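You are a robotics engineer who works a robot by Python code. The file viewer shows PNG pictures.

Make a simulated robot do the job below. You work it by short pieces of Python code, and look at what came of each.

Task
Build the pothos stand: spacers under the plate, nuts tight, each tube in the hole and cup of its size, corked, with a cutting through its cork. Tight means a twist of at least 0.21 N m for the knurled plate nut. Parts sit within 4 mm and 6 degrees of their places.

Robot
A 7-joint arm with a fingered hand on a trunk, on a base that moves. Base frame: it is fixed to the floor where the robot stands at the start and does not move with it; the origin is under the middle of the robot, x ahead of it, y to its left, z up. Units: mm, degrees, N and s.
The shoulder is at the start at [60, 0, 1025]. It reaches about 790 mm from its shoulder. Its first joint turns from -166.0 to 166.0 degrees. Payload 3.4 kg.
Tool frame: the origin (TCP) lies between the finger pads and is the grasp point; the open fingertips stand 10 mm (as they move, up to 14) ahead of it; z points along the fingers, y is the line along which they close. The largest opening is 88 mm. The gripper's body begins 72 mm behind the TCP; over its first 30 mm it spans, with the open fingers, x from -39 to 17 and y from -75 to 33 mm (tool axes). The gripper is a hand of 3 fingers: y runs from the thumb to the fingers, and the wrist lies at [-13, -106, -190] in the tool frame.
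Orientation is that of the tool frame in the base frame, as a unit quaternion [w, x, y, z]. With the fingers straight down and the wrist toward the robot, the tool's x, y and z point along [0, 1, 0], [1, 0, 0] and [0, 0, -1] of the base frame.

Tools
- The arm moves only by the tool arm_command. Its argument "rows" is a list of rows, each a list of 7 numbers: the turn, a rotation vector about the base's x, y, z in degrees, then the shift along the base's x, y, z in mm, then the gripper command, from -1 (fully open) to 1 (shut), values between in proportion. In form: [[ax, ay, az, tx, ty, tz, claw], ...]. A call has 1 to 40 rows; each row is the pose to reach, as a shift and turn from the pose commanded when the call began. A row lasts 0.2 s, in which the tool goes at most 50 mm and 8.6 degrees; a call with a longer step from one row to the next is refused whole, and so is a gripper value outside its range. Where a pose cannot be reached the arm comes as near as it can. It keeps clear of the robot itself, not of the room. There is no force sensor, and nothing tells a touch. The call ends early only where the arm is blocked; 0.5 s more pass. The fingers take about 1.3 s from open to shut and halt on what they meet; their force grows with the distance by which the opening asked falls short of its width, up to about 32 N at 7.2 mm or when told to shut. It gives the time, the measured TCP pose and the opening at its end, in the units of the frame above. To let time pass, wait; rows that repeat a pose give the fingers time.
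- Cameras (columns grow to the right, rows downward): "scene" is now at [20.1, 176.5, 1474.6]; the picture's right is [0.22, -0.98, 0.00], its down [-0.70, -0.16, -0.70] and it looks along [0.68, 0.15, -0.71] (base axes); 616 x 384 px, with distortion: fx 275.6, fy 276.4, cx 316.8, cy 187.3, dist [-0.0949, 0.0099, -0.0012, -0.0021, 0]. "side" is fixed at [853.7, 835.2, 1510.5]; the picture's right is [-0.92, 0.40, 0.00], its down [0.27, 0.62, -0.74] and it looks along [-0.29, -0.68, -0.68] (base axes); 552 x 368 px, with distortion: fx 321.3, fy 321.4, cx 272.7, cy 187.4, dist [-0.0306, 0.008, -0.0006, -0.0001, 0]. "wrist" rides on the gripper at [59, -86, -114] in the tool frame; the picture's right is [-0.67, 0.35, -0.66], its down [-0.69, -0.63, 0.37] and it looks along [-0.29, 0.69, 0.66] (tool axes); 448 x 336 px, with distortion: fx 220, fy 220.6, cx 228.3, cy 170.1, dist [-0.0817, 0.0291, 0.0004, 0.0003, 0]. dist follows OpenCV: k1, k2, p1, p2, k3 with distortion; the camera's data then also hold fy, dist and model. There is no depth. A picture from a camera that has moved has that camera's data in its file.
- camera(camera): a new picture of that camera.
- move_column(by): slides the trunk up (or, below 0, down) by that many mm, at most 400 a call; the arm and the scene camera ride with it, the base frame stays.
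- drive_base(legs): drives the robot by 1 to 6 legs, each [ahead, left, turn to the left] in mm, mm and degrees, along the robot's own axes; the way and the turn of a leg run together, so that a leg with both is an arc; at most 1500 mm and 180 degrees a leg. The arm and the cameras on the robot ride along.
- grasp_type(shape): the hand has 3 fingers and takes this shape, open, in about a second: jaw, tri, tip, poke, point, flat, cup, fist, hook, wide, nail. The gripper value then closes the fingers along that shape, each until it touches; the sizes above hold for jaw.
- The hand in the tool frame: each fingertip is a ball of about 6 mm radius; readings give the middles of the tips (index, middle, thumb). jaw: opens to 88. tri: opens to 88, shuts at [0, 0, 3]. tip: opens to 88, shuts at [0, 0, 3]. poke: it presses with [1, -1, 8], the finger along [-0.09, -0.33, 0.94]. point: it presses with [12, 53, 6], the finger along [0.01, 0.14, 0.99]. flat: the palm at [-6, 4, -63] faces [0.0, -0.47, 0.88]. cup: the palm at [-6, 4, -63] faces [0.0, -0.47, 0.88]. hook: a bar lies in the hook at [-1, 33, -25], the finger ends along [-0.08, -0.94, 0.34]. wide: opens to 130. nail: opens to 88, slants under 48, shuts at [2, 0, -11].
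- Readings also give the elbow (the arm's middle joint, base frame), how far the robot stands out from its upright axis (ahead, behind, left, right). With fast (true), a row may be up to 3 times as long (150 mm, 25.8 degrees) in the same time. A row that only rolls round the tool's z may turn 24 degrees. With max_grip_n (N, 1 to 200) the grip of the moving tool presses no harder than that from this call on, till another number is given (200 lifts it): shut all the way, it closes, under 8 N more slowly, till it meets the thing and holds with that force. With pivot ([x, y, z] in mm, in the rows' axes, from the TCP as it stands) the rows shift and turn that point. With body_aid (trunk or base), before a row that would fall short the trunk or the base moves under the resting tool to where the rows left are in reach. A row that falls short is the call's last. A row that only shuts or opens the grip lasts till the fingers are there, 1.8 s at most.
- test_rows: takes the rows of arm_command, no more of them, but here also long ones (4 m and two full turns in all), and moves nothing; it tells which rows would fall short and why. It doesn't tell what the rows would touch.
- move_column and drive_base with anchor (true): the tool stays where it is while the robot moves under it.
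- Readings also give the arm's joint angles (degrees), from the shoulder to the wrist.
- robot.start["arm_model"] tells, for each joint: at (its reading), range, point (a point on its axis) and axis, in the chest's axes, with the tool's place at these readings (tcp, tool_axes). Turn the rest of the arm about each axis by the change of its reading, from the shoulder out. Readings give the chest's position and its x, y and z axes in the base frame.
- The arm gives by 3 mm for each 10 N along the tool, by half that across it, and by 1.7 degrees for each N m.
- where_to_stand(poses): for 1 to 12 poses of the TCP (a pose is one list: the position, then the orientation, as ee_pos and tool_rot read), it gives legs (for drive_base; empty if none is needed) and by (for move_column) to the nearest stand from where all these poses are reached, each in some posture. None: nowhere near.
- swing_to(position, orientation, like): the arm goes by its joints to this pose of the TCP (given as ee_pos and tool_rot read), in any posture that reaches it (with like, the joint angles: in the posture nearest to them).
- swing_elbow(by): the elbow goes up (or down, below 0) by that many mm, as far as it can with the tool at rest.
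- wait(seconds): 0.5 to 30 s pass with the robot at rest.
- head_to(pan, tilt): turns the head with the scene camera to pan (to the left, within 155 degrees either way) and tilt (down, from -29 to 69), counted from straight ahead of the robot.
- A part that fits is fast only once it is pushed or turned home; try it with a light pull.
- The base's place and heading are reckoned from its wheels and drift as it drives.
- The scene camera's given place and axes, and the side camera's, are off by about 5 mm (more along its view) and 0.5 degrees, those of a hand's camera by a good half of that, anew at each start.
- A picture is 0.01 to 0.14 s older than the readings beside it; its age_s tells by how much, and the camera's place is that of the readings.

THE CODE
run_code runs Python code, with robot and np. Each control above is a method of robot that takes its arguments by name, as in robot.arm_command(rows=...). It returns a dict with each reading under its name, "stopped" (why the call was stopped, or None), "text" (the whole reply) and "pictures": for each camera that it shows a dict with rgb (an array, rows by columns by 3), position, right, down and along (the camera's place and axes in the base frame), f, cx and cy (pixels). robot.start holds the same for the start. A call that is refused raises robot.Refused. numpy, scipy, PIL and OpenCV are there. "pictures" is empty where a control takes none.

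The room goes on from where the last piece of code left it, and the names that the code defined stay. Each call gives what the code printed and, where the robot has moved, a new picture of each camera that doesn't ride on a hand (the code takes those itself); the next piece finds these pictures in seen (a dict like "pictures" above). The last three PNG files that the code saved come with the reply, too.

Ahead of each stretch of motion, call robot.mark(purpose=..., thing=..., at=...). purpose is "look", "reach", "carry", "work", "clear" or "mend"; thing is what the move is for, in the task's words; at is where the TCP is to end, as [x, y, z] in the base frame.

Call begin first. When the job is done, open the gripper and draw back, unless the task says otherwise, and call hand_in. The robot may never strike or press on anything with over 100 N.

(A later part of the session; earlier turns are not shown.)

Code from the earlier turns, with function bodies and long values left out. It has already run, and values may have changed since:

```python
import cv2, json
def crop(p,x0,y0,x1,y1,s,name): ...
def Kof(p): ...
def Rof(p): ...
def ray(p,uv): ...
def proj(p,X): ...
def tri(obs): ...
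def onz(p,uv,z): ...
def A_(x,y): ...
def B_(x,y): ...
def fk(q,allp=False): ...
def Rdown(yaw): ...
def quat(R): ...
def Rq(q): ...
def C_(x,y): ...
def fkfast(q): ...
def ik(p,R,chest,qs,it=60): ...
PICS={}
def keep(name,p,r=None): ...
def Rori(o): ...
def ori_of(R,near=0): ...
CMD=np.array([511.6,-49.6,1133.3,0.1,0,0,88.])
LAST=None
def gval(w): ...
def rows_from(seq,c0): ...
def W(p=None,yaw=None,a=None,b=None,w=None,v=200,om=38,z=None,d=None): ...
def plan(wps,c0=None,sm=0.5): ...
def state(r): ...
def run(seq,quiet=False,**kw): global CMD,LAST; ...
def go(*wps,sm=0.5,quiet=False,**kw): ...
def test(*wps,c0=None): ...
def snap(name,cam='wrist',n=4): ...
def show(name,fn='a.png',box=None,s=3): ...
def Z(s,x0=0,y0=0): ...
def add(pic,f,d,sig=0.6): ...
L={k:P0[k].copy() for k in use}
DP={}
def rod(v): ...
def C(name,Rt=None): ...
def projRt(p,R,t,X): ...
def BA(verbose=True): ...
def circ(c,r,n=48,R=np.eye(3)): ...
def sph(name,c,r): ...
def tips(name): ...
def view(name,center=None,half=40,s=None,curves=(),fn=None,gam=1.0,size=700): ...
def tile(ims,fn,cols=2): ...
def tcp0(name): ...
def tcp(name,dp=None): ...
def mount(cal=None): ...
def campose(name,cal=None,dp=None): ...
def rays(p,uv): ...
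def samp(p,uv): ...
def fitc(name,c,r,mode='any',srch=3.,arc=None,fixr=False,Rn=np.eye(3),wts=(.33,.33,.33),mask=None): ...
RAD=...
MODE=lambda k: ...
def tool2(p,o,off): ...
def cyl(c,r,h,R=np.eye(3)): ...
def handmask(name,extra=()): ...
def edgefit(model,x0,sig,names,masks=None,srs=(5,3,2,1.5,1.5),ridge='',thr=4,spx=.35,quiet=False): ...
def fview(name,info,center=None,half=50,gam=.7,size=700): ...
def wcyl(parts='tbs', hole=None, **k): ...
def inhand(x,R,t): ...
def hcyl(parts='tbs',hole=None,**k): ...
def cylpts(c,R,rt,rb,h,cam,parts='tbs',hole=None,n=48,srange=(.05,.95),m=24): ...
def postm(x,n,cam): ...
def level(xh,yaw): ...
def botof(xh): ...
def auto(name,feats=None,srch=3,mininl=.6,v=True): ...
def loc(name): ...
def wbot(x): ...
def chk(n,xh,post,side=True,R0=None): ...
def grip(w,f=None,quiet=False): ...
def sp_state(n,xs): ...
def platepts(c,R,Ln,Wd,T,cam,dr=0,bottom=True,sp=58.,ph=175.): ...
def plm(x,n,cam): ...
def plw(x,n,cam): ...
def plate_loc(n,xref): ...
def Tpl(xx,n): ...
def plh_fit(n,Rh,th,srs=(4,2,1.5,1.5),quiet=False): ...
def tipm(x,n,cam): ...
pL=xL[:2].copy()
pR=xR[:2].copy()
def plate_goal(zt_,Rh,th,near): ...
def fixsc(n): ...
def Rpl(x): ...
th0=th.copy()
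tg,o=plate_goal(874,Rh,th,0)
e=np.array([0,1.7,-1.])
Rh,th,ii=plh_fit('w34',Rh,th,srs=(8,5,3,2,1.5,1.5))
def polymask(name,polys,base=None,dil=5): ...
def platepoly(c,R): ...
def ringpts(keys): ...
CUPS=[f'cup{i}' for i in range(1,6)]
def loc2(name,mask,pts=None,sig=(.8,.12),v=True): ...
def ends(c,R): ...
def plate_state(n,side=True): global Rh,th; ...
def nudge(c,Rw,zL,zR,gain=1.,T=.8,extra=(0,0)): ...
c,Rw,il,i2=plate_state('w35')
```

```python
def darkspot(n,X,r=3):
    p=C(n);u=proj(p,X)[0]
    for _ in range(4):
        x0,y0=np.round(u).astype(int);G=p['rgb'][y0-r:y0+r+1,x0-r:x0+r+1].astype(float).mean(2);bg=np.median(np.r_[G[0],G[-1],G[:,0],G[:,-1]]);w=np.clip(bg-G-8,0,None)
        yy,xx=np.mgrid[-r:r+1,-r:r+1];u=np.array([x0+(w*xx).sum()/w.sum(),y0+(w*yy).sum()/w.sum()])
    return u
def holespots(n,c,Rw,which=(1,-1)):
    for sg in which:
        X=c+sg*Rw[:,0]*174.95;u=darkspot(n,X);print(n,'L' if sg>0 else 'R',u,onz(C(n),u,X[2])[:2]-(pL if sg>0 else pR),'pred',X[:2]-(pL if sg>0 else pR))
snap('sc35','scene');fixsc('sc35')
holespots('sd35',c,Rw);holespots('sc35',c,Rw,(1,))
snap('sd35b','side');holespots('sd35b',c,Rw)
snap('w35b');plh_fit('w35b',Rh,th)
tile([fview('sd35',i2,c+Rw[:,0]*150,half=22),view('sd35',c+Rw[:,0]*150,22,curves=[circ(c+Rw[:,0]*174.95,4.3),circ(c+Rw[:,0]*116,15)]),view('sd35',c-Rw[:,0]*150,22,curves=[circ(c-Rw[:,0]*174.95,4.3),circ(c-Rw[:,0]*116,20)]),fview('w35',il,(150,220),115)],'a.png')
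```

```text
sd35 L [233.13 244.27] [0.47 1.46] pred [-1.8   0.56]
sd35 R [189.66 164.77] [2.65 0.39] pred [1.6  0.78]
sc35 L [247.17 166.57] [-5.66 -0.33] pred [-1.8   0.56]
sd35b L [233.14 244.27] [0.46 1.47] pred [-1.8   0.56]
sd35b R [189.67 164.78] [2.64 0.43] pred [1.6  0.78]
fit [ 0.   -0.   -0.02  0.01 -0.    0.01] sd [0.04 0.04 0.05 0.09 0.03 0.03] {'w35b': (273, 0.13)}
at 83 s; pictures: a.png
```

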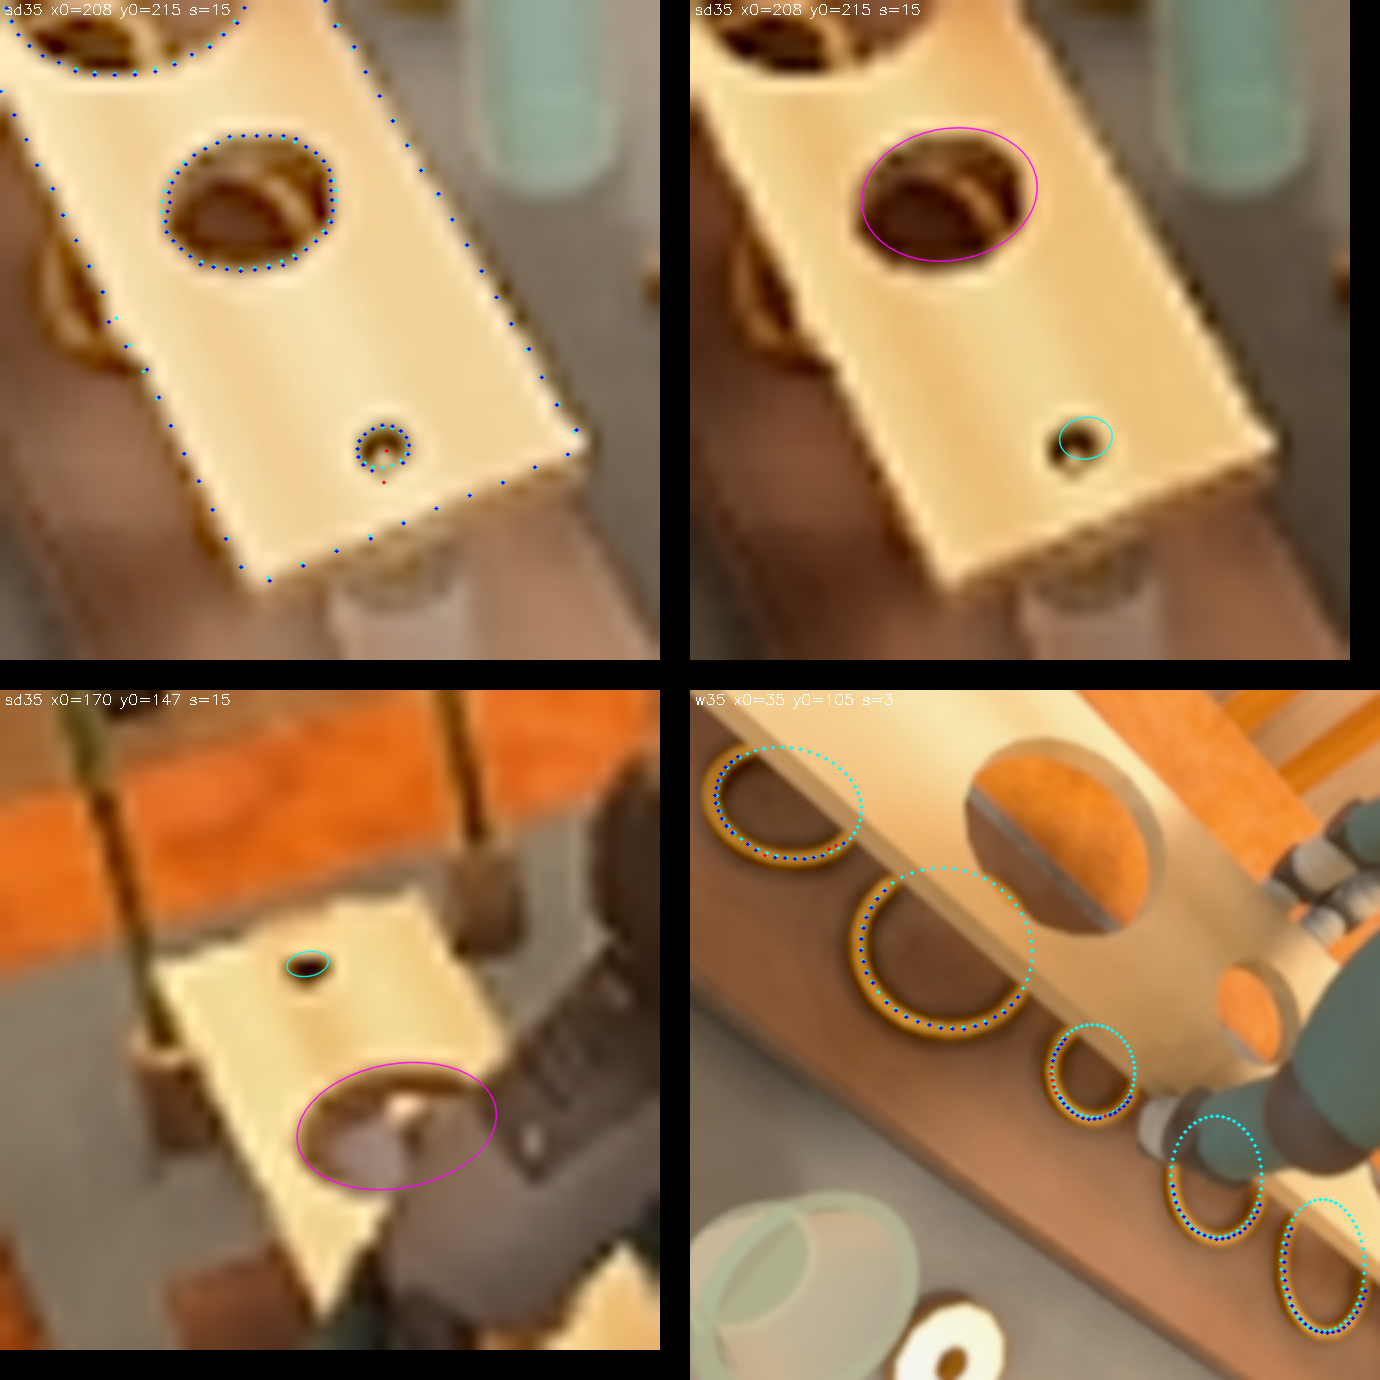

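```python
print(LAST['chest position'],LAST['robot x, y, heading'],LAST['trunk travel left (down, up)'])
R,t=tcp('w34');Rh34,th34,_=plh_fit('w34',Rh,th,quiet=True);c34,Rw34=t+R@th34,R@Rh34
holespots('sd34',c34,Rw34)
def endfit(n,c,Rw,sg,srange=(95,188)):
    def m(x,nn,cam):
        s=sg*np.linspace(*srange,40)[:,None];P=[c+Rw[:,0]*s+Rw[:,1]*(k*x[1]+x[0]) for k in(-1,1)];return np.vstack(P),np.tile(Rw[:,0],(80,1)),np.array(['e']*80)
    x,ii=edgefit(m,[0,29.4],[3,1],[n],srs=(4,3,2.5),quiet=True);X=c+sg*Rw[:,0]*174.95+Rw[:,1]*x[0];print(n,sg,x,X[:2]-(pL if sg>0 else pR))
for n,cc,RR in(('sd34',c34,Rw34),('sd35',c,Rw)):
    endfit(n,cc,RR,1);endfit(n,cc,RR,-1,(140,188))
for n in('sd1','sd17','sd28'):
    print(n,[(fitc(n,L[k],RAD[k],'ridge',srch=2)['c']-L[k])[:2].round(1) for k in('cup1','cup2')])
for n in('sd17','sd28','sd34','sd35'):
    x,ii=edgefit(wcyl('sb',srange=(.3,.95)),[*pL,838,0,0,11.3,0,49.7],[2,.3,.1,.01,.01,.3,.01,.1],[n],srs=(3,2,1.5),quiet=True);print(n,x[:2]-pL)
for n in('w28','w29','w33','w34','w35'):
    print(n,ori_of(Rq(PICS[n]['tool_rot']))-PICS[n]['cmd'][3:6],ori_of(tcp0(n)[0])-PICS[n]['cmd'][3:6])
```

```text
[215.2, 158.2, 1099.8] [217.0, 154.9, 0.0] [-573.0, 17.0]
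sd34 L [231.71 244.57] [3.85 0.43] pred [ 4.05 -0.46]
sd34 R [191.38 162.35] [-4.92 -7.28] pred [-4.22 -1.01]
sd34 1 [ 0.02 29.34] [ 4.04 -0.46]
sd34 -1 [-0.49 29.24] [-3.73 -0.99]
sd35 1 [-2.42 29.34] [0.61 0.77]
sd35 -1 [-0.65 29.31] [2.25 0.84]
sd1 [array([0.1, 0.1]), array([-0. , -0.2])]
sd17 [array([0.1, 0.1]), array([-0. , -0.2])]
sd28 [array([0.1, 0.3]), array([0.1, 0. ])]
sd17 [ 0.96 -0.13]
sd28 [ 1.   -0.12]
sd34 [ 0.79 -0.12]
sd35 [ 0.7  -0.11]
w28 [ 0.11 -0.09 -0.18] [ 0.08 -0.14 -0.17]
w29 [-0.08 -0.14  0.03] [-0.03 -0.09  0.01]
w33 [ 0.08 -0.14 -0.12] [ 0.12 -0.17 -0.06]
w34 [-0.26 -0.21 -0.01] [-0.23 -0.12 -0.01]
w35 [-0.17 -0.33 -0.05] [-0.15 -0.25 -0.03]
at 83 s; pictures: none, as the robot has not moved
```

```python
def tubefit(k,names,r):
    x,ii=edgefit(wcyl('usb'),[*L[k][:2],854.7,0,0,r,0,94],[2,2,1,.01,.01,1,.01,1],names,srs=(3,2,1.5));return x
TB={}
TB['tubeM']=tubefit('tubeM',['w2','w22','wr1','w3'],14.5)
def nutfit(k,names):
    return edgefit(lambda x,n,cam:cylpts(x[:3],np.eye(3),x[3],x[3],12,cam,'t',hole=3.6),[*L[k],14],[2,2,2,1],names,srs=(3,2,1.5))[0]
xn=nutfit('nutA',['w2','w22','w16','wr1'])
def land(name,keys=CUPS):
    cam=C(name)['position'];a=ringpts(keys);x=TB['tubeM'];b=cylpts(x[:3],np.eye(3),x[5],x[5],x[7],cam,'us');c_=cylpts(xn[:3],np.eye(3),xn[3],xn[3],12,cam,'u',hole=3.6)
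    return [np.concatenate(z) for z in zip(a,b,c_)]
for n,cc,RR in(('w34',c34,Rw34),('w35',c,Rw)):
    il=loc2(n,polymask(n,platepoly(cc,RR)),land(n));R,t=tcp(n);a,b=(Rh34,th34) if n=='w34' else (Rh,th);print(*ends(t+R@b,R@a))
c,Rw=t+R@th,R@Rh
tile([fview('w35',il,(150,220),130,size=800)],'a.png',1)
```

```text
fit [675.38 206.54 855.24  -0.     0.    14.75  -0.    91.86] sd [0.07 0.06 0.18 0.01 0.01 0.05 0.01 0.39] {'w2': (95, 0.16), 'w22': (90, 0.19), 'wr1': (91, 0.2), 'w3': (59, 0.14)}
fit [683.64 151.23 772.5   13.95] sd [0.06 0.08 0.21 0.05] {'w2': (72, 0.14), 'w22': (72, 0.13), 'w16': (72, 0.14), 'wr1': (72, 0.11)}
fit [ 0.09  0.74 -0.18 -0.03  0.02 -0.16] sd [0.08 0.1  0.16 0.06 0.07 0.04] {'w34': (194, 0.17)}
w34 true-cmd [ 0.35  0.78 -0.72] [-0.38 -0.1  -0.03]
[  4.22  -0.51 863.25] [ -4.3   -1.08 869.38]
fit [ 0.   -0.28  1.39 -0.01  0.32  0.06] sd [0.1  0.1  0.15 0.06 0.08 0.04] {'w35': (206, 0.37)}
w35 true-cmd [ 0.89  1.54 -0.31] [-0.08  0.06 -0.01]
[ -1.     0.6  863.64] [  2.1    0.79 867.35]
at 83 s; pictures: a.png
```

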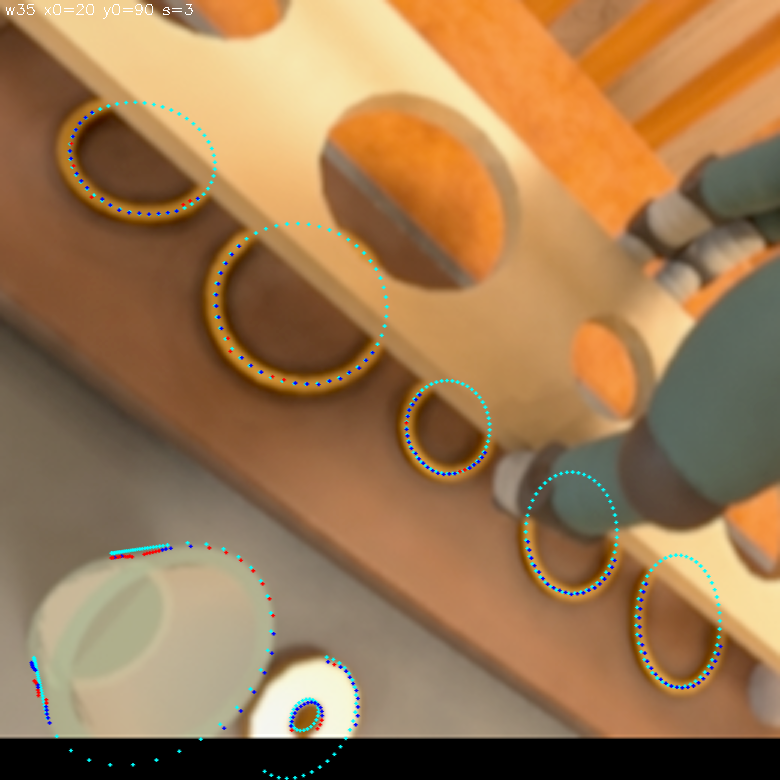

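```python
print(np.abs(PICS['w35']['rgb'].astype(float)-PICS['w35b']['rgb']).mean(),PICS['w35']['position'],PICS['w35b']['position'])
n='w35b';il=loc2(n,polymask(n,platepoly(c,Rw)),land(n));R,t=tcp(n);print(*ends(t+R@th,R@Rh))
il=loc2(n,polymask(n,platepoly(c,Rw)),land(n),sig=(2,.5));R,t=tcp(n);print(*ends(t+R@th,R@Rh))
tile([fview('w35b',il,(150,220),130,size=800),view('w35b',(100,290),50,size=800)],'a.png',2)
```

```text
0.7574914080215419 [671.8 230.7 985.3] [671.8 230.7 985.3]
fit [ 0.01 -0.28  1.36 -0.02  0.3   0.04] sd [0.1  0.11 0.15 0.06 0.08 0.04] {'w35b': (213, 0.32)}
w35b true-cmd [ 0.89  1.54 -0.34] [-0.11  0.04 -0.03]
[ -0.94   0.6  863.56] [  2.05   0.79 867.37]
fit [ 0.3  -0.1   1.44 -0.07  0.64  0.08] sd [0.09 0.1  0.16 0.06 0.08 0.04] {'w35b': (208, 0.25)}
w35b true-cmd [ 1.18  1.72 -0.26] [-0.07  0.39 -0.04]
[ -0.79   0.77 863.58] [  2.42   0.98 867.51]
at 83 s; pictures: a.png
```

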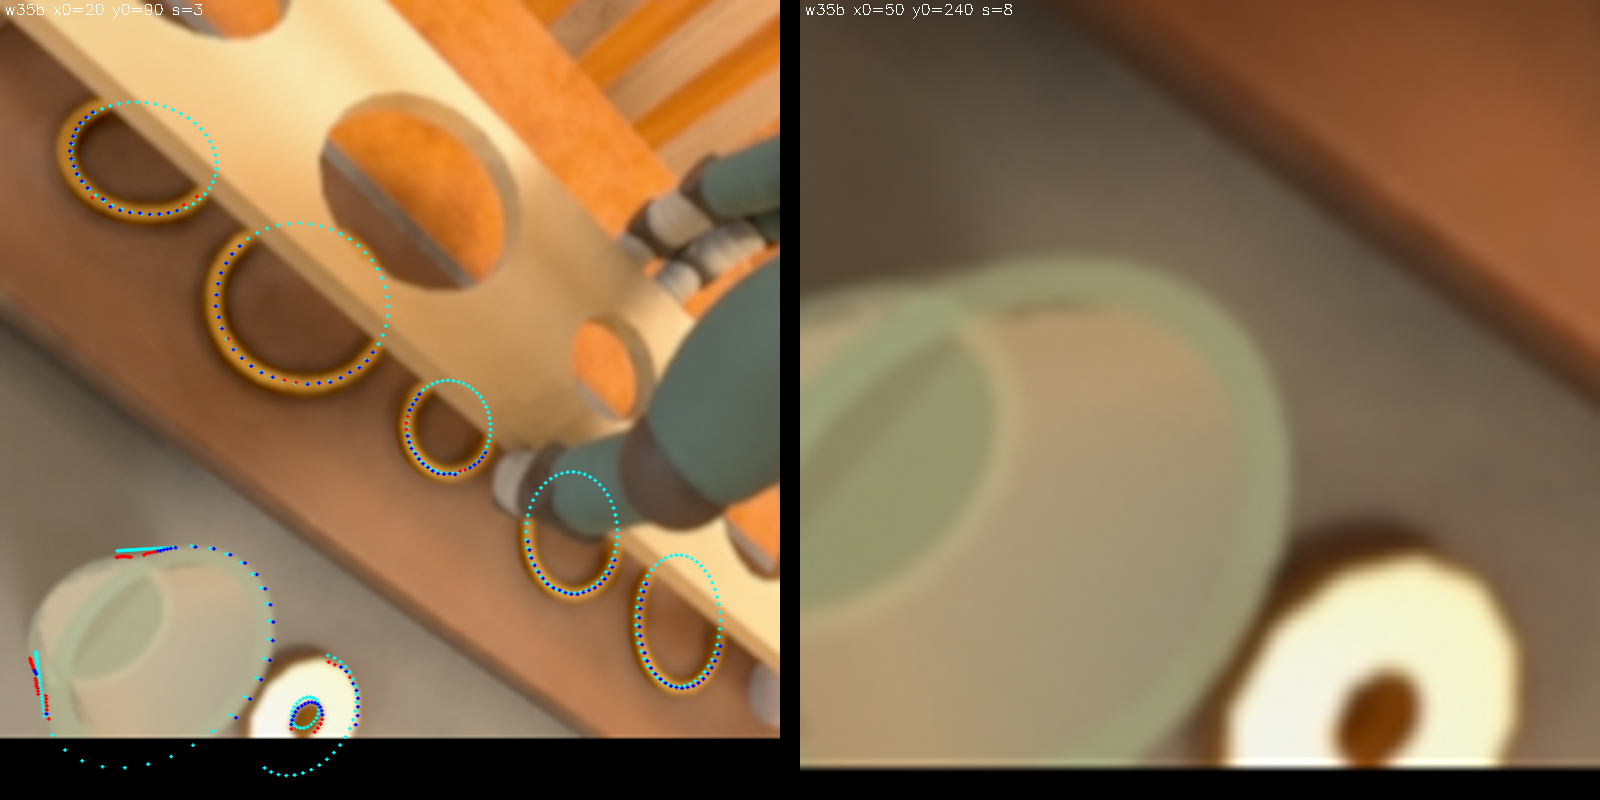

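```python
def dif(a,b,box,s=6,k=3):
    A=PICS[a]['rgb'].astype(float);B=PICS[b]['rgb'].astype(float);B*=A.mean()/B.mean();D=np.clip(128+k*(B-A),0,255).astype(np.uint8)[box[1]:box[3],box[0]:box[2]]
    return cv2.resize(D,None,fx=s,fy=s,interpolation=cv2.INTER_NEAREST)
tile([dif('sd34','sd35',(160,140,285,300)),dif('sd17','sd35',(160,140,285,300))],'a.png')
for n,cc,RR in(('w34',c34,Rw34),('w35b',c,Rw)):
    mk=polymask(n,platepoly(cc,RR));loc2(n,mk,ringpts(CUPS));x=TB['tubeM']
    print(edgefit(lambda y,nn,cam:cylpts(np.r_[y,x[2]],np.eye(3),x[5],x[5],x[7],cam,'u'),x[:2],[2,2],[n],srs=(4,3,2,1.5),quiet=True)[0]-x[:2],
      edgefit(lambda y,nn,cam:cylpts(np.r_[y,xn[2]],np.eye(3),xn[3],xn[3],12,cam,'u',hole=3.6),xn[:2],[2,2],[n],srs=(4,3,2,1.5),quiet=True)[0]-xn[:2])
```

```text
fit [ 0.09  0.66 -0.21 -0.02 -0.01 -0.12] sd [0.18 0.17 0.18 0.09 0.12 0.05] {'w34': (121, 0.16)}
w34 true-cmd [ 0.35  0.7  -0.75] [-0.34 -0.13 -0.03]
[ 0.01 -0.06] [ 0.19 -0.13]
fit [-0.64 -0.35  1.63  0.06  0.03  0.11] sd [0.18 0.17 0.18 0.09 0.12 0.05] {'w35b': (119, 0.15)}
w35b true-cmd [ 0.24  1.47 -0.07] [-0.04 -0.23  0.03]
[-0.94 -0.1 ] [-0.35 -0.07]
at 83 s; pictures: a.png
```

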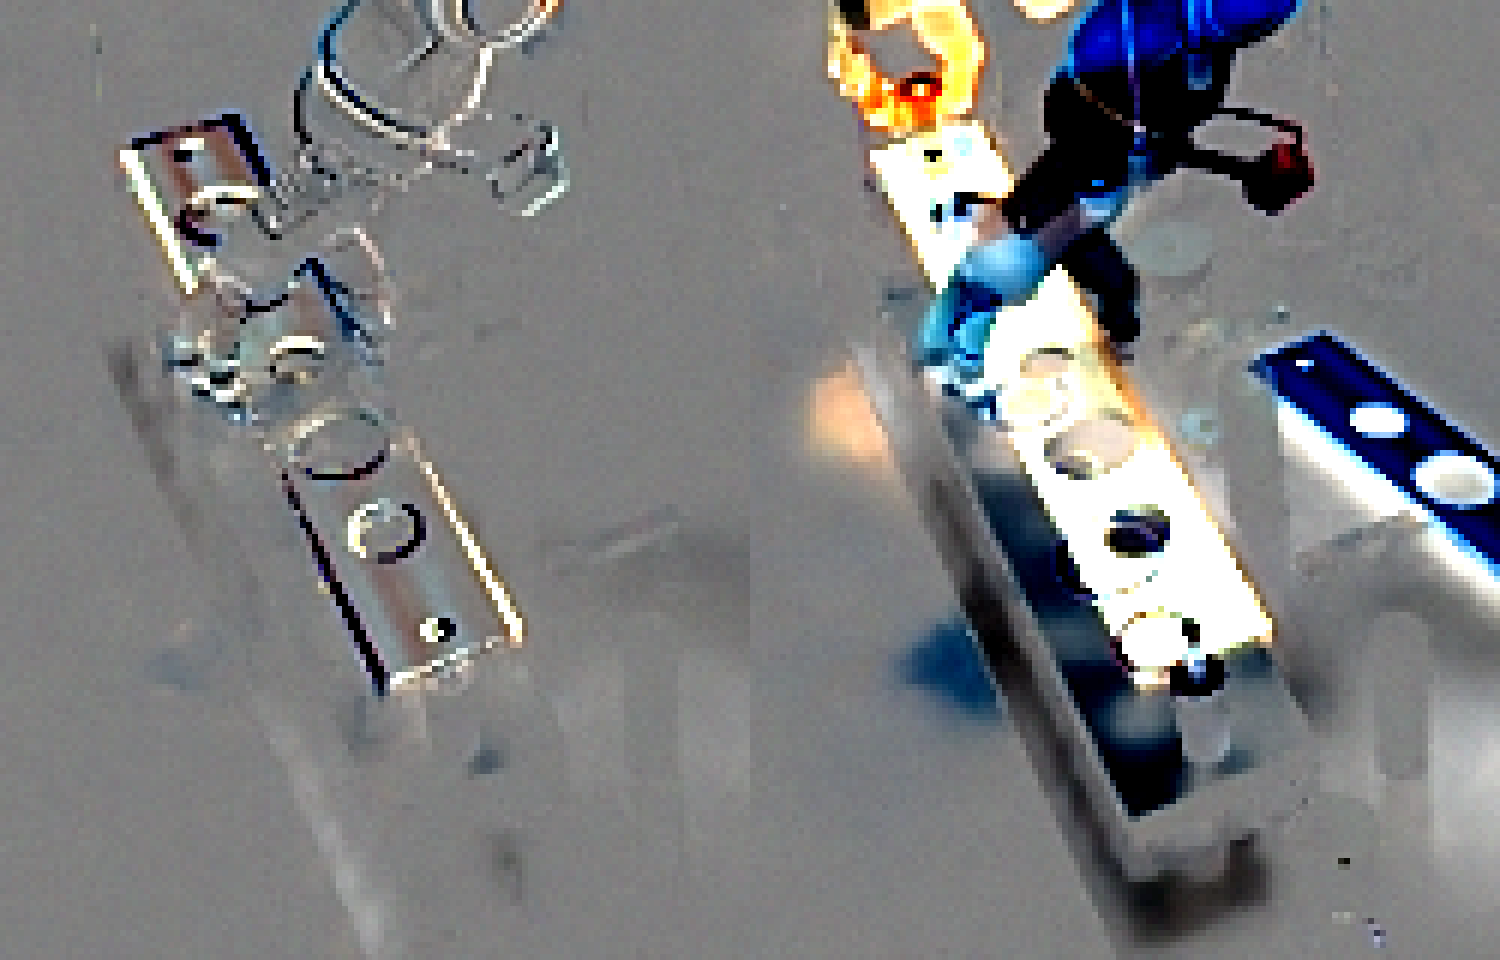

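```python
def from_ends(a,b,Rw):
    A=np.r_[pL+a[:2],a[2]];B=np.r_[pR+b[:2],b[2]];e=(A-B)/np.linalg.norm(A-B);f=Rw[:,1]-e*(e@Rw[:,1]);f/=np.linalg.norm(f);R=np.array([e,f,np.cross(e,f)]).T;return (A+B)/2+8*R[:,2],R
c,Rw=from_ends([.2,.7,863.5],[2.3,.8,867.4],Rw)
nudge(c,Rw,862.3,864.5)
def plate_state2(i):
    global Rh,th
    n=f'w{i}';snap(n);snap(f'sd{i}','side')
    Rh,th,ii=plh_fit(n,Rh,th,srs=(6,4,2,1.5,1.5));R,t=tcp(n);il=loc2(n,polymask(n,platepoly(t+R@th,R@Rh)),land(n),sig=(1,.25))
    R,t=tcp(n);c,Rw=t+R@th,R@Rh;print('wrist',*ends(c,Rw));endfit(f'sd{i}',c,Rw,1);endfit(f'sd{i}',c,Rw,-1,(140,188))
    tile([view(f'sd{i}',c+Rw[:,0]*165,20),view(f'sd{i}',c-Rw[:,0]*165,20)],'a.png');return c,Rw
c,Rw=plate_state2(36)
```

```text
nudge [-1.24 -0.78 -2.03] [-0.34 -0.15  0.28]
pos [760.5 179.2 868.1] err [ 0.6   1.55 -1.79] ori [ 5.43  0.11 -0.56] w 51.5 q [4.8, 34.6, 5.8, 111.0, -8.9, -2.1, 2.1] stop None
fit [-0.21  0.04  0.02  0.01 -0.51  0.3 ] sd [0.04 0.04 0.05 0.09 0.03 0.03] {'w36': (272, 0.14)}
fit [-0.58 -0.27  0.09 -0.01  0.08 -0.2 ] sd [0.09 0.1  0.17 0.06 0.07 0.04] {'w36': (206, 0.21)}
w36 true-cmd [ 0.33  1.   -1.82] [-0.04  0.01 -0.27]
wrist [ -2.76  -0.84 861.69] [  0.37  -0.67 862.18]
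sd36 1 [ 0.08 29.33] [-2.85 -0.84]
sd36 -1 [-0.73 29.37] [ 1.09 -0.6 ]
at 84 s; pictures: scene, side, a.png
```

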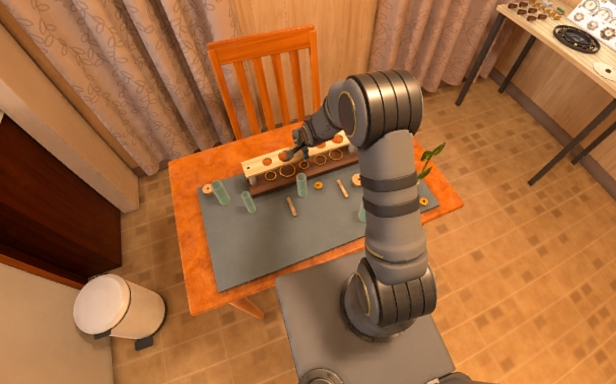

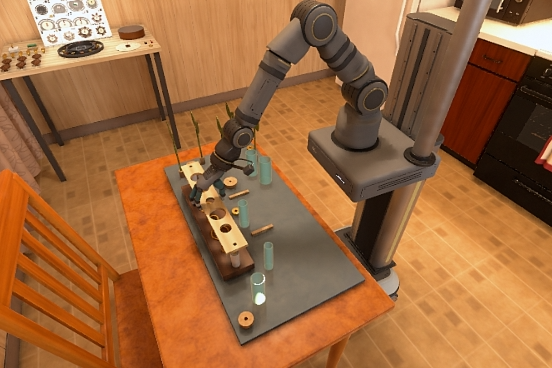

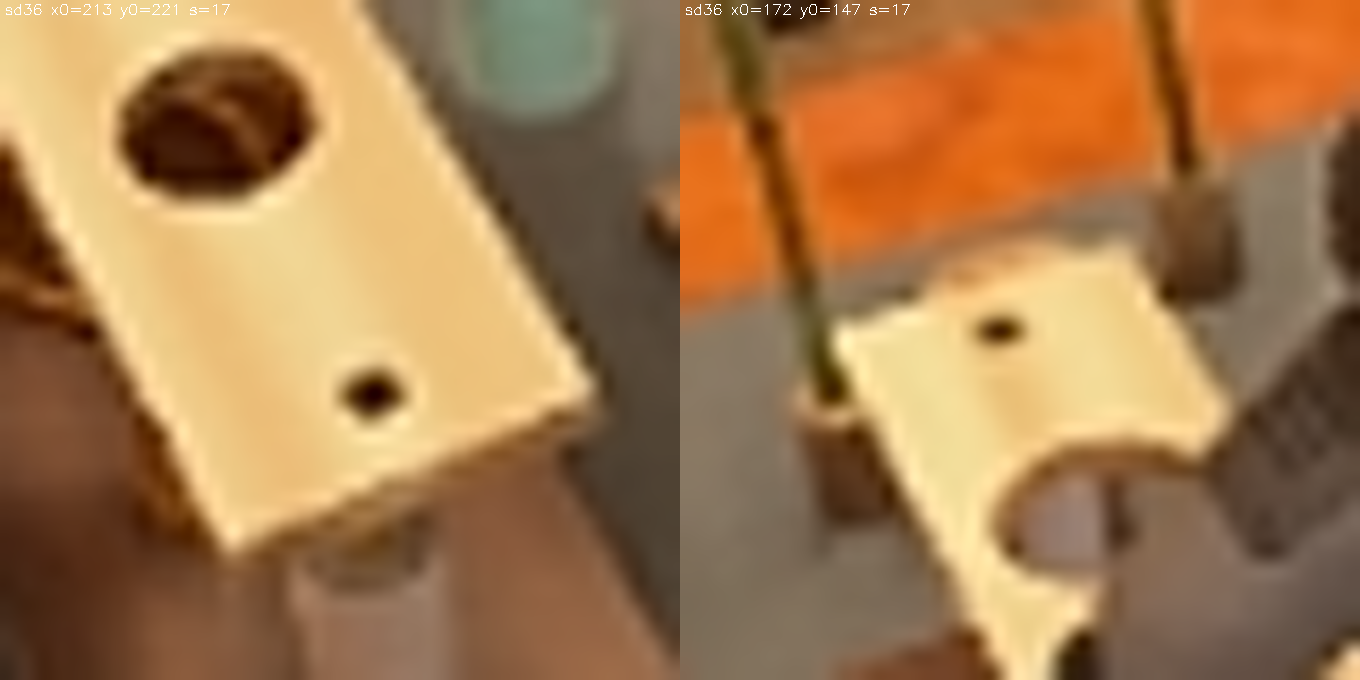

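```python
for i in range(2):
    LAST=robot.wait(seconds=0.7);snap('wt',n=1);a,b,_=plh_fit('wt',Rh,th,srs=(3,2,1.5));print(LAST['clock'],LAST['ee_pos'],LAST['grip_width'],LAST['fingertips'])
c,Rw=plate_state2(37)
```

```text
fit [-0.02 -0.01 -0.01  0.02 -0.02  0.01] sd [0.04 0.04 0.05 0.09 0.03 0.03] {'wt': (272, 0.13)}
84.8 [760.5, 179.2, 868.0] 51.5 [[4.9, 32.2, 2.8], [-10.2, 32.7, 3.1], [-0.8, -32.2, 3.2]]
fit [-0.03  0.    0.   -0.02 -0.02  0.01] sd [0.04 0.04 0.05 0.09 0.03 0.03] {'wt': (271, 0.15)}
85.5 [760.5, 179.2, 868.0] 51.5 [[4.9, 32.2, 2.8], [-10.2, 32.7, 3.1], [-0.8, -32.2, 3.2]]
fit [-0.03 -0.01 -0.01 -0.   -0.02  0.01] sd [0.04 0.04 0.05 0.09 0.03 0.03] {'w37': (273, 0.15)}
fit [-0.5  -0.23  0.16 -0.01  0.01 -0.16] sd [0.09 0.1  0.18 0.06 0.07 0.04] {'w37': (202, 0.22)}
w37 true-cmd [ 0.32  1.01 -1.86] [-0.04  0.02 -0.27]
wrist [ -2.79  -0.86 861.71] [  0.38  -0.68 862.09]
sd37 1 [ 0.03 29.32] [-2.82 -0.86]
sd37 -1 [-0.89 29.29] [ 1.27 -0.6 ]
at 85 s; pictures: scene, side, a.png
```

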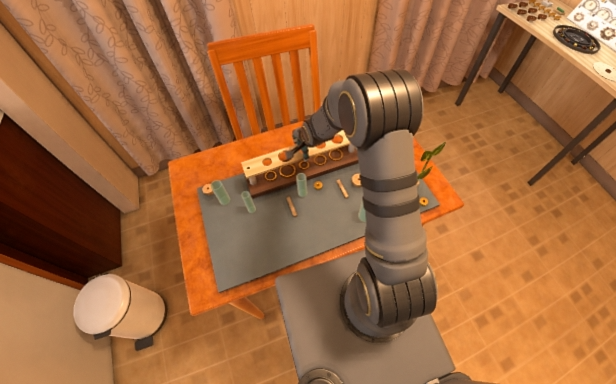

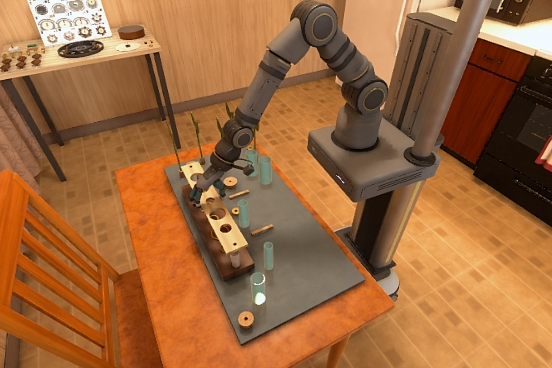

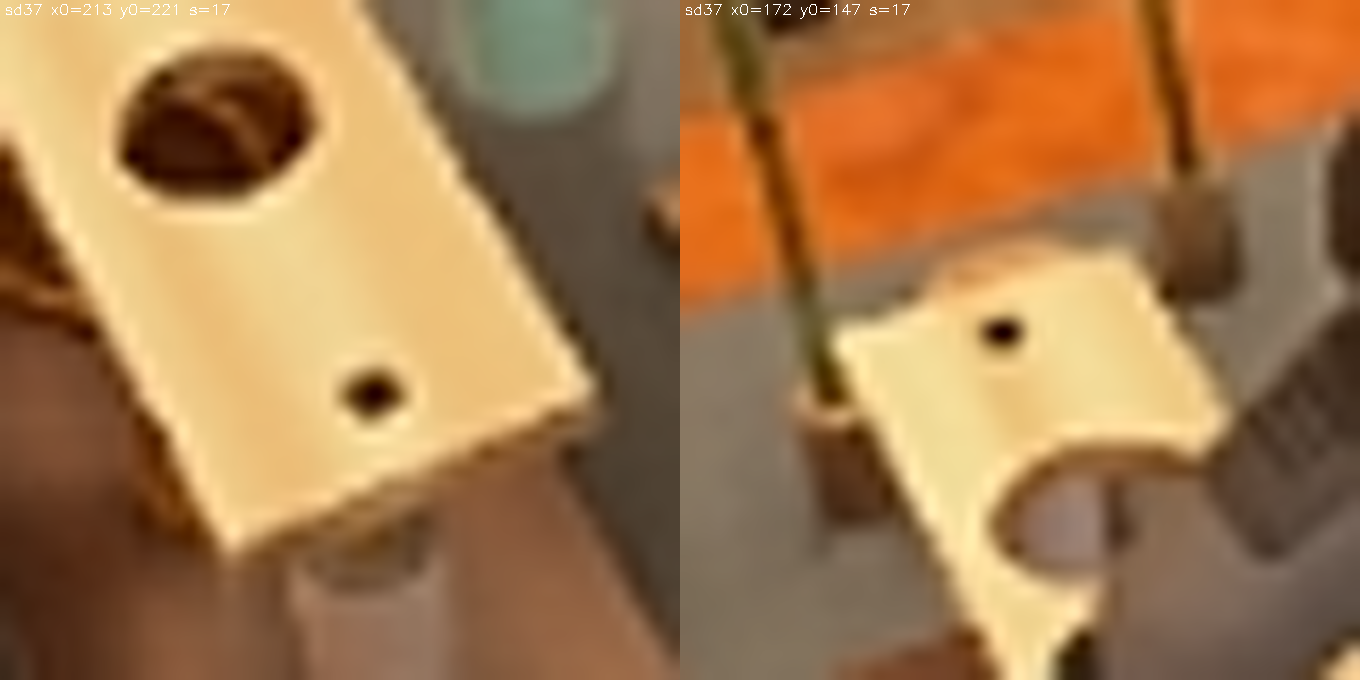

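```python
c,Rw=from_ends([-2.8,-.85,861.2],[.8,-.65,862.6],Rw)
nudge(c,Rw,863.3,864.2,T=1.0)
LAST=robot.wait(seconds=0.5)
c,Rw=plate_state2(38)
```

```text
nudge [1.04 0.75 1.86] [-0.59  0.03  0.08]
pos [761.6 178.5 870. ] err [ 0.66  0.1  -1.74] ori [ 4.78  0.08 -0.08] w 50.5 q [5.0, 34.4, 6.0, 110.8, -8.5, -1.9, 2.4] stop None
fit [ 0.21  0.01 -0.05  0.3  -0.15  0.54] sd [0.04 0.04 0.05 0.09 0.03 0.03] {'w38': (270, 0.14)}
fit [ 0.14  1.22  0.82 -0.11  0.49  0.24] sd [0.09 0.1  0.17 0.06 0.08 0.04] {'w38': (205, 0.26)}
w38 true-cmd [ 0.63  1.81 -0.55] [0.38 0.27 0.02]
wrist [ -2.63   0.85 866.53] [  2.73   1.23 863.66]
sd38 1 [-0.91 29.28] [-1.64  0.87]
sd38 -1 [-0.38 29.34] [3.19 1.21]
at 88 s; pictures: scene, side, a.png
```

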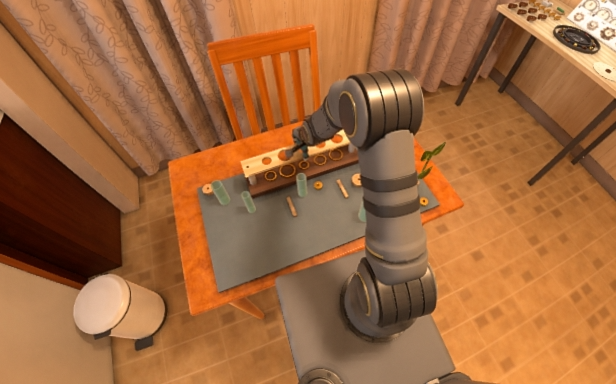

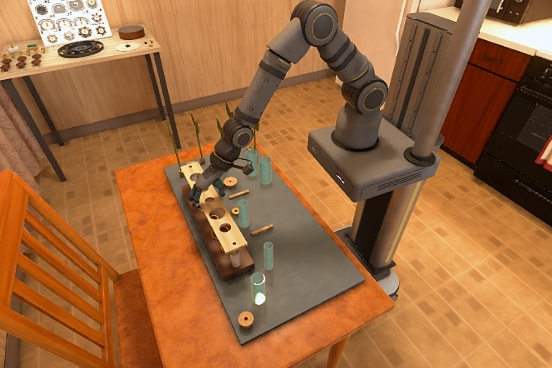

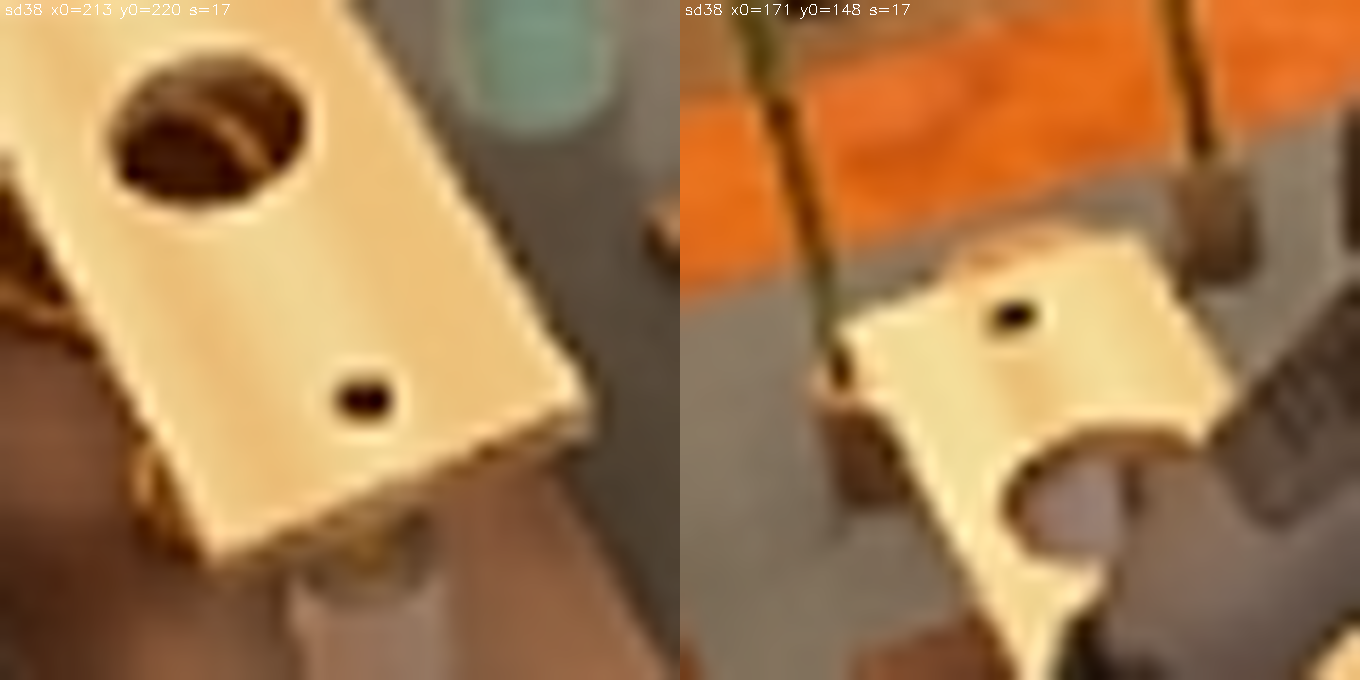

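```python
c,Rw=from_ends([-2.0,.85,866.3],[3.0,1.2,863.7],Rw)
nudge(c,Rw,866.,862.8,T=.8)
c,Rw=plate_state2(39)
```

```text
nudge [-0.51 -1.03 -0.6 ] [-0.83 -0.54  0.1 ]
pos [761.1 178.6 869.6] err [ 0.67  1.24 -1.54] ori [ 3.81  0.08 -0.08] w 50.5 q [3.0, 34.3, 4.1, 111.1, -7.5, -2.1, 3.1] stop None
fit [-0.01 -0.01  0.01 -0.   -0.03 -0.01] sd [0.04 0.05 0.05 0.09 0.03 0.03] {'w39': (273, 0.15)}
fit [ 0.02  0.27  0.2  -0.02  0.02 -0.2 ] sd [0.09 0.11 0.17 0.06 0.08 0.04] {'w39': (192, 0.22)}
w39 true-cmd [ 0.71  1.92 -1.15] [-0.14  0.33 -0.07]
wrist [  0.99   0.23 865.44] [ -1.82  -0.03 862.32]
sd39 1 [-0.   29.43] [1.01 0.16]
sd39 -1 [-1.21 29.76] [-0.6  -0.02]
at 89 s; pictures: scene, side, a.png
```

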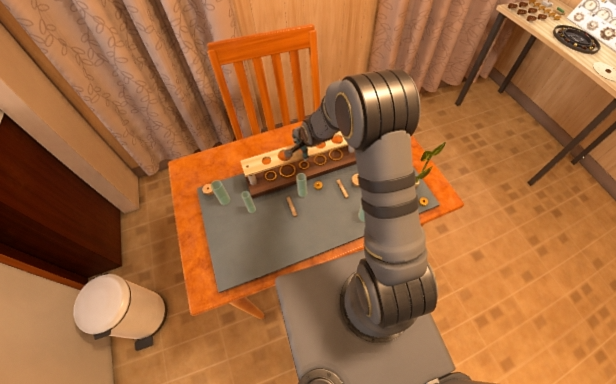

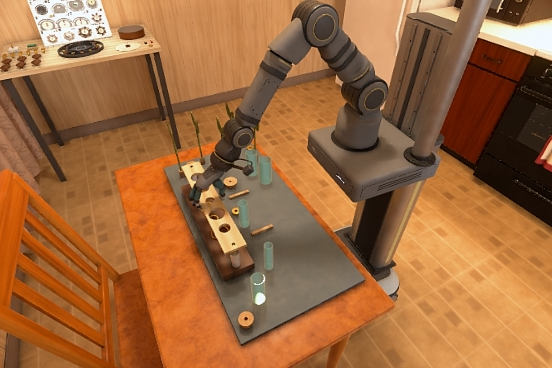

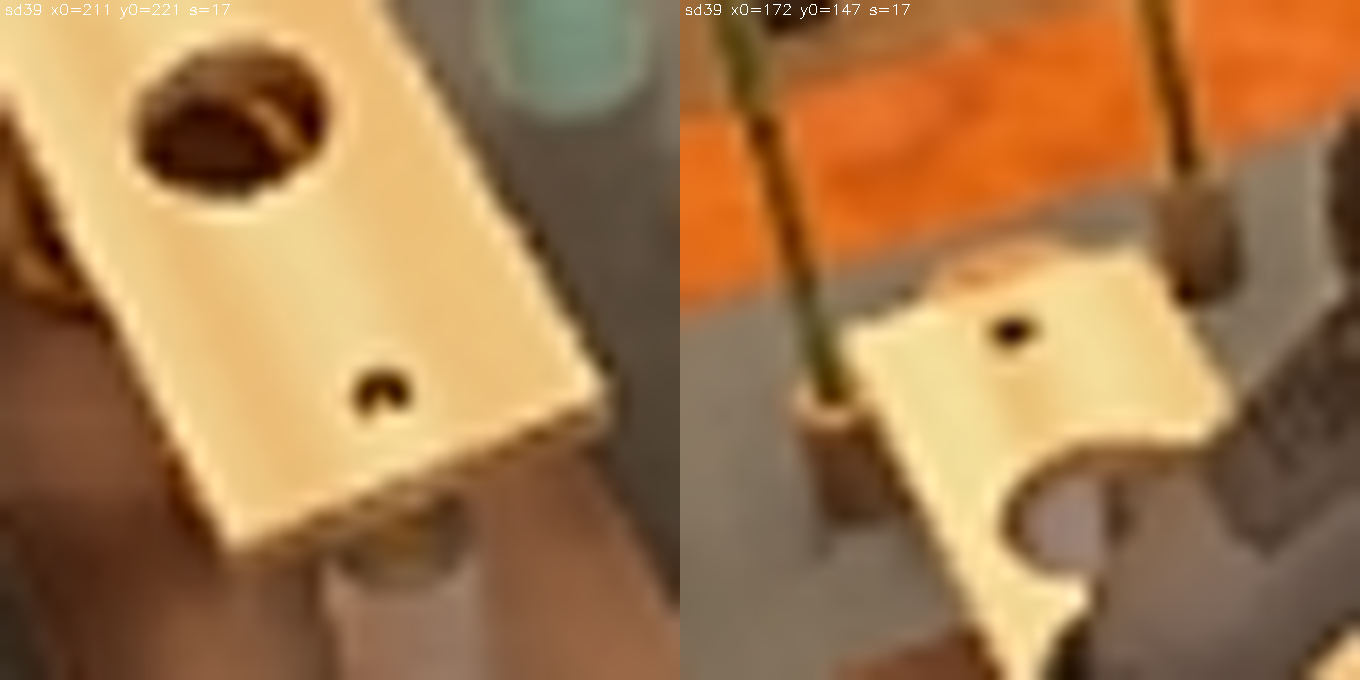

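```python
go(W(d=[1.2,0,0],v=4),W(d=[0,0,-3.2],v=6),sm=.2)
c,Rw=plate_state2(40)
```

```text
pos [762.1 178.6 867.8] err [ 0.47  1.24 -0.14] ori [ 3.81  0.01 -0.16] w 50.5 q [3.0, 34.9, 4.1, 110.6, -7.5, -2.4, 3.1] stop None
fit [ 0.39 -0.2  -0.31 -0.01  0.56 -1.58] sd [0.04 0.04 0.05 0.09 0.03 0.03] {'w40': (272, 0.14)}
fit [ 0.22 -0.12 -0.38  0.07  0.01 -0.2 ] sd [0.08 0.1  0.16 0.06 0.07 0.04] {'w40': (190, 0.21)}
w40 true-cmd [ 0.88  1.08 -0.17] [-0.19  0.24 -0.06]
wrist [  7.13  -0.03 861.84] [ -5.66  -0.85 862.09]
sd40 1 [ 0.17 29.3 ] [ 6.95 -0.03]
sd40 -1 [-0.72 29.28] [-4.94 -0.81]
at 90 s; pictures: scene, side, a.png
```

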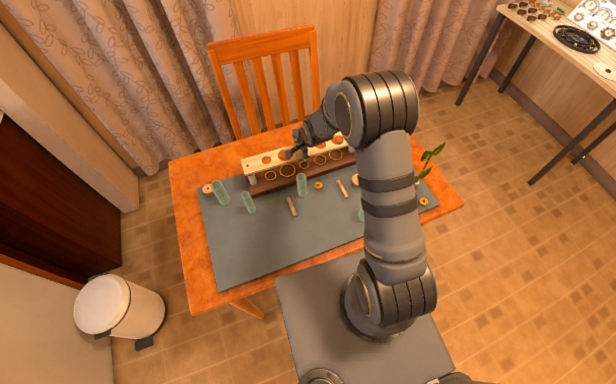

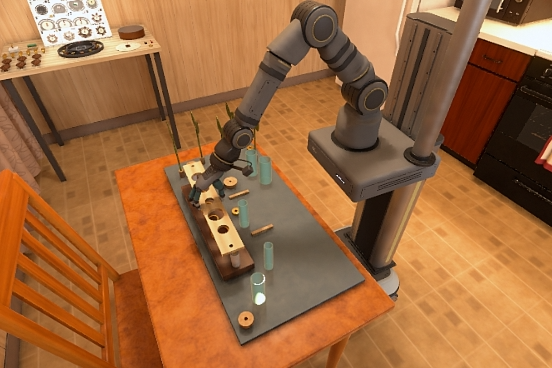

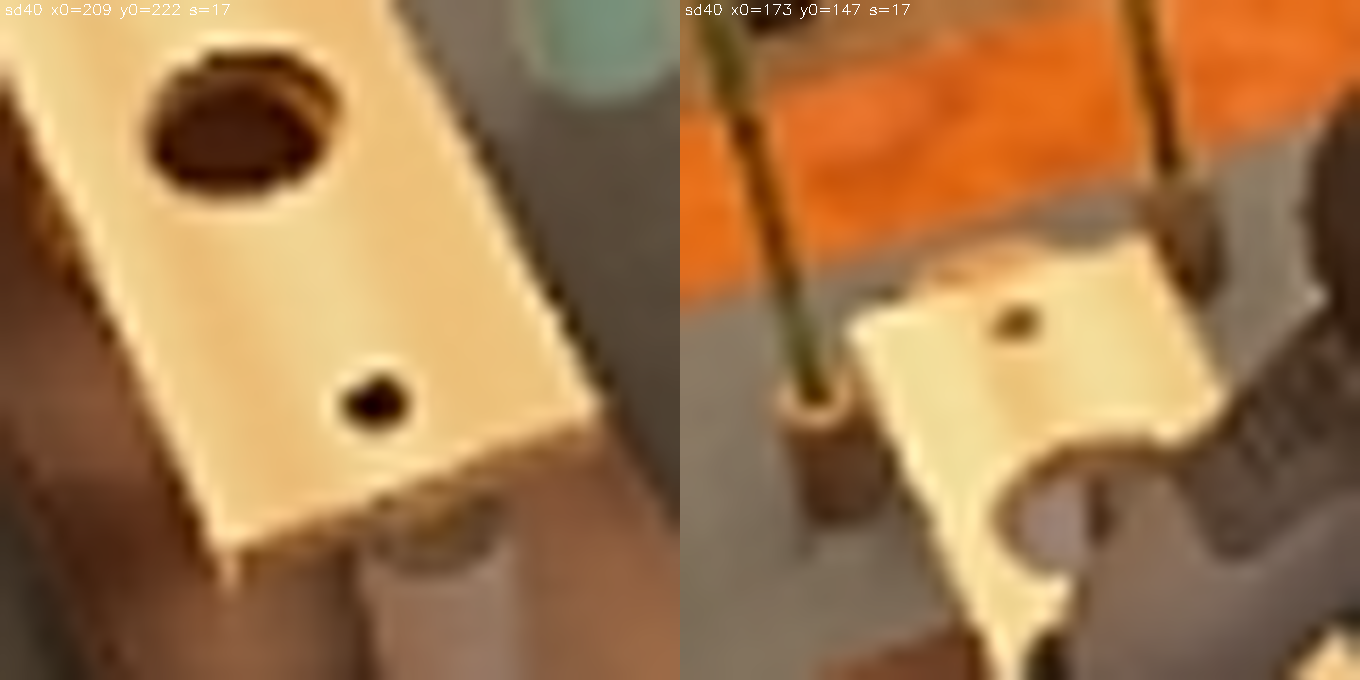

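```python
c,Rw=from_ends([7.0,0,861.8],[-5.3,-.8,861.8],Rw)
def nudge_wp(c,Rw,zL,zR):
    e=np.r_[pL-pR,zL-zR];e/=np.linalg.norm(e);f=np.cross([0,0,1],e);f/=np.linalg.norm(f);Rg=np.array([e,f,np.cross(e,f)]).T
    cg=np.r_[(pL+pR)/2,(zL+zR)/2]+8*Rg[:,2];Q=Rg@Rw.T;tt=c-(Rw@Rh.T)@th
    return (cg-Q@(c-tt))-tt,ori_of(Q@Rori(CMD[3:6]),CMD[3])
dp,o=nudge_wp(c,Rw,866,874);print(dp,o)
p0=CMD[:3].copy()
go(W(d=[0,0,5],v=12),W(p0+dp,*o,v=10,om=2.5),sm=.4)
c,Rw=plate_state2(41)
```

```text
[-0.97  0.52  8.13] [ 5.86 -0.16 -1.36]
pos [760.1 177.8 873.5] err [-0.56 -0.08 -2.57] ori [ 5.75  0.07 -1.46] w 50.5 q [3.5, 33.8, 4.6, 111.0, -8.8, -1.6, 1.9] stop None
fit [-0.8   0.2   0.35  0.02 -0.59  1.45] sd [0.05 0.05 0.06 0.09 0.03 0.03] {'w41': (271, 0.14)}
fit [0.85 1.26 0.84 0.01 0.53 0.13] sd [0.09 0.1  0.16 0.06 0.08 0.04] {'w41': (212, 0.21)}
w41 true-cmd [ 0.52  1.33 -1.33] [ 0.08  0.76 -0.01]
wrist [ -5.28  -0.92 866.52] [  4.8   -0.05 870.83]
sd41 1 [-1.08 29.33] [-4.13 -0.7 ]
sd41 -1 [-0.58 29.22] [5.45 0.11]
at 93 s; pictures: scene, side, a.png
```

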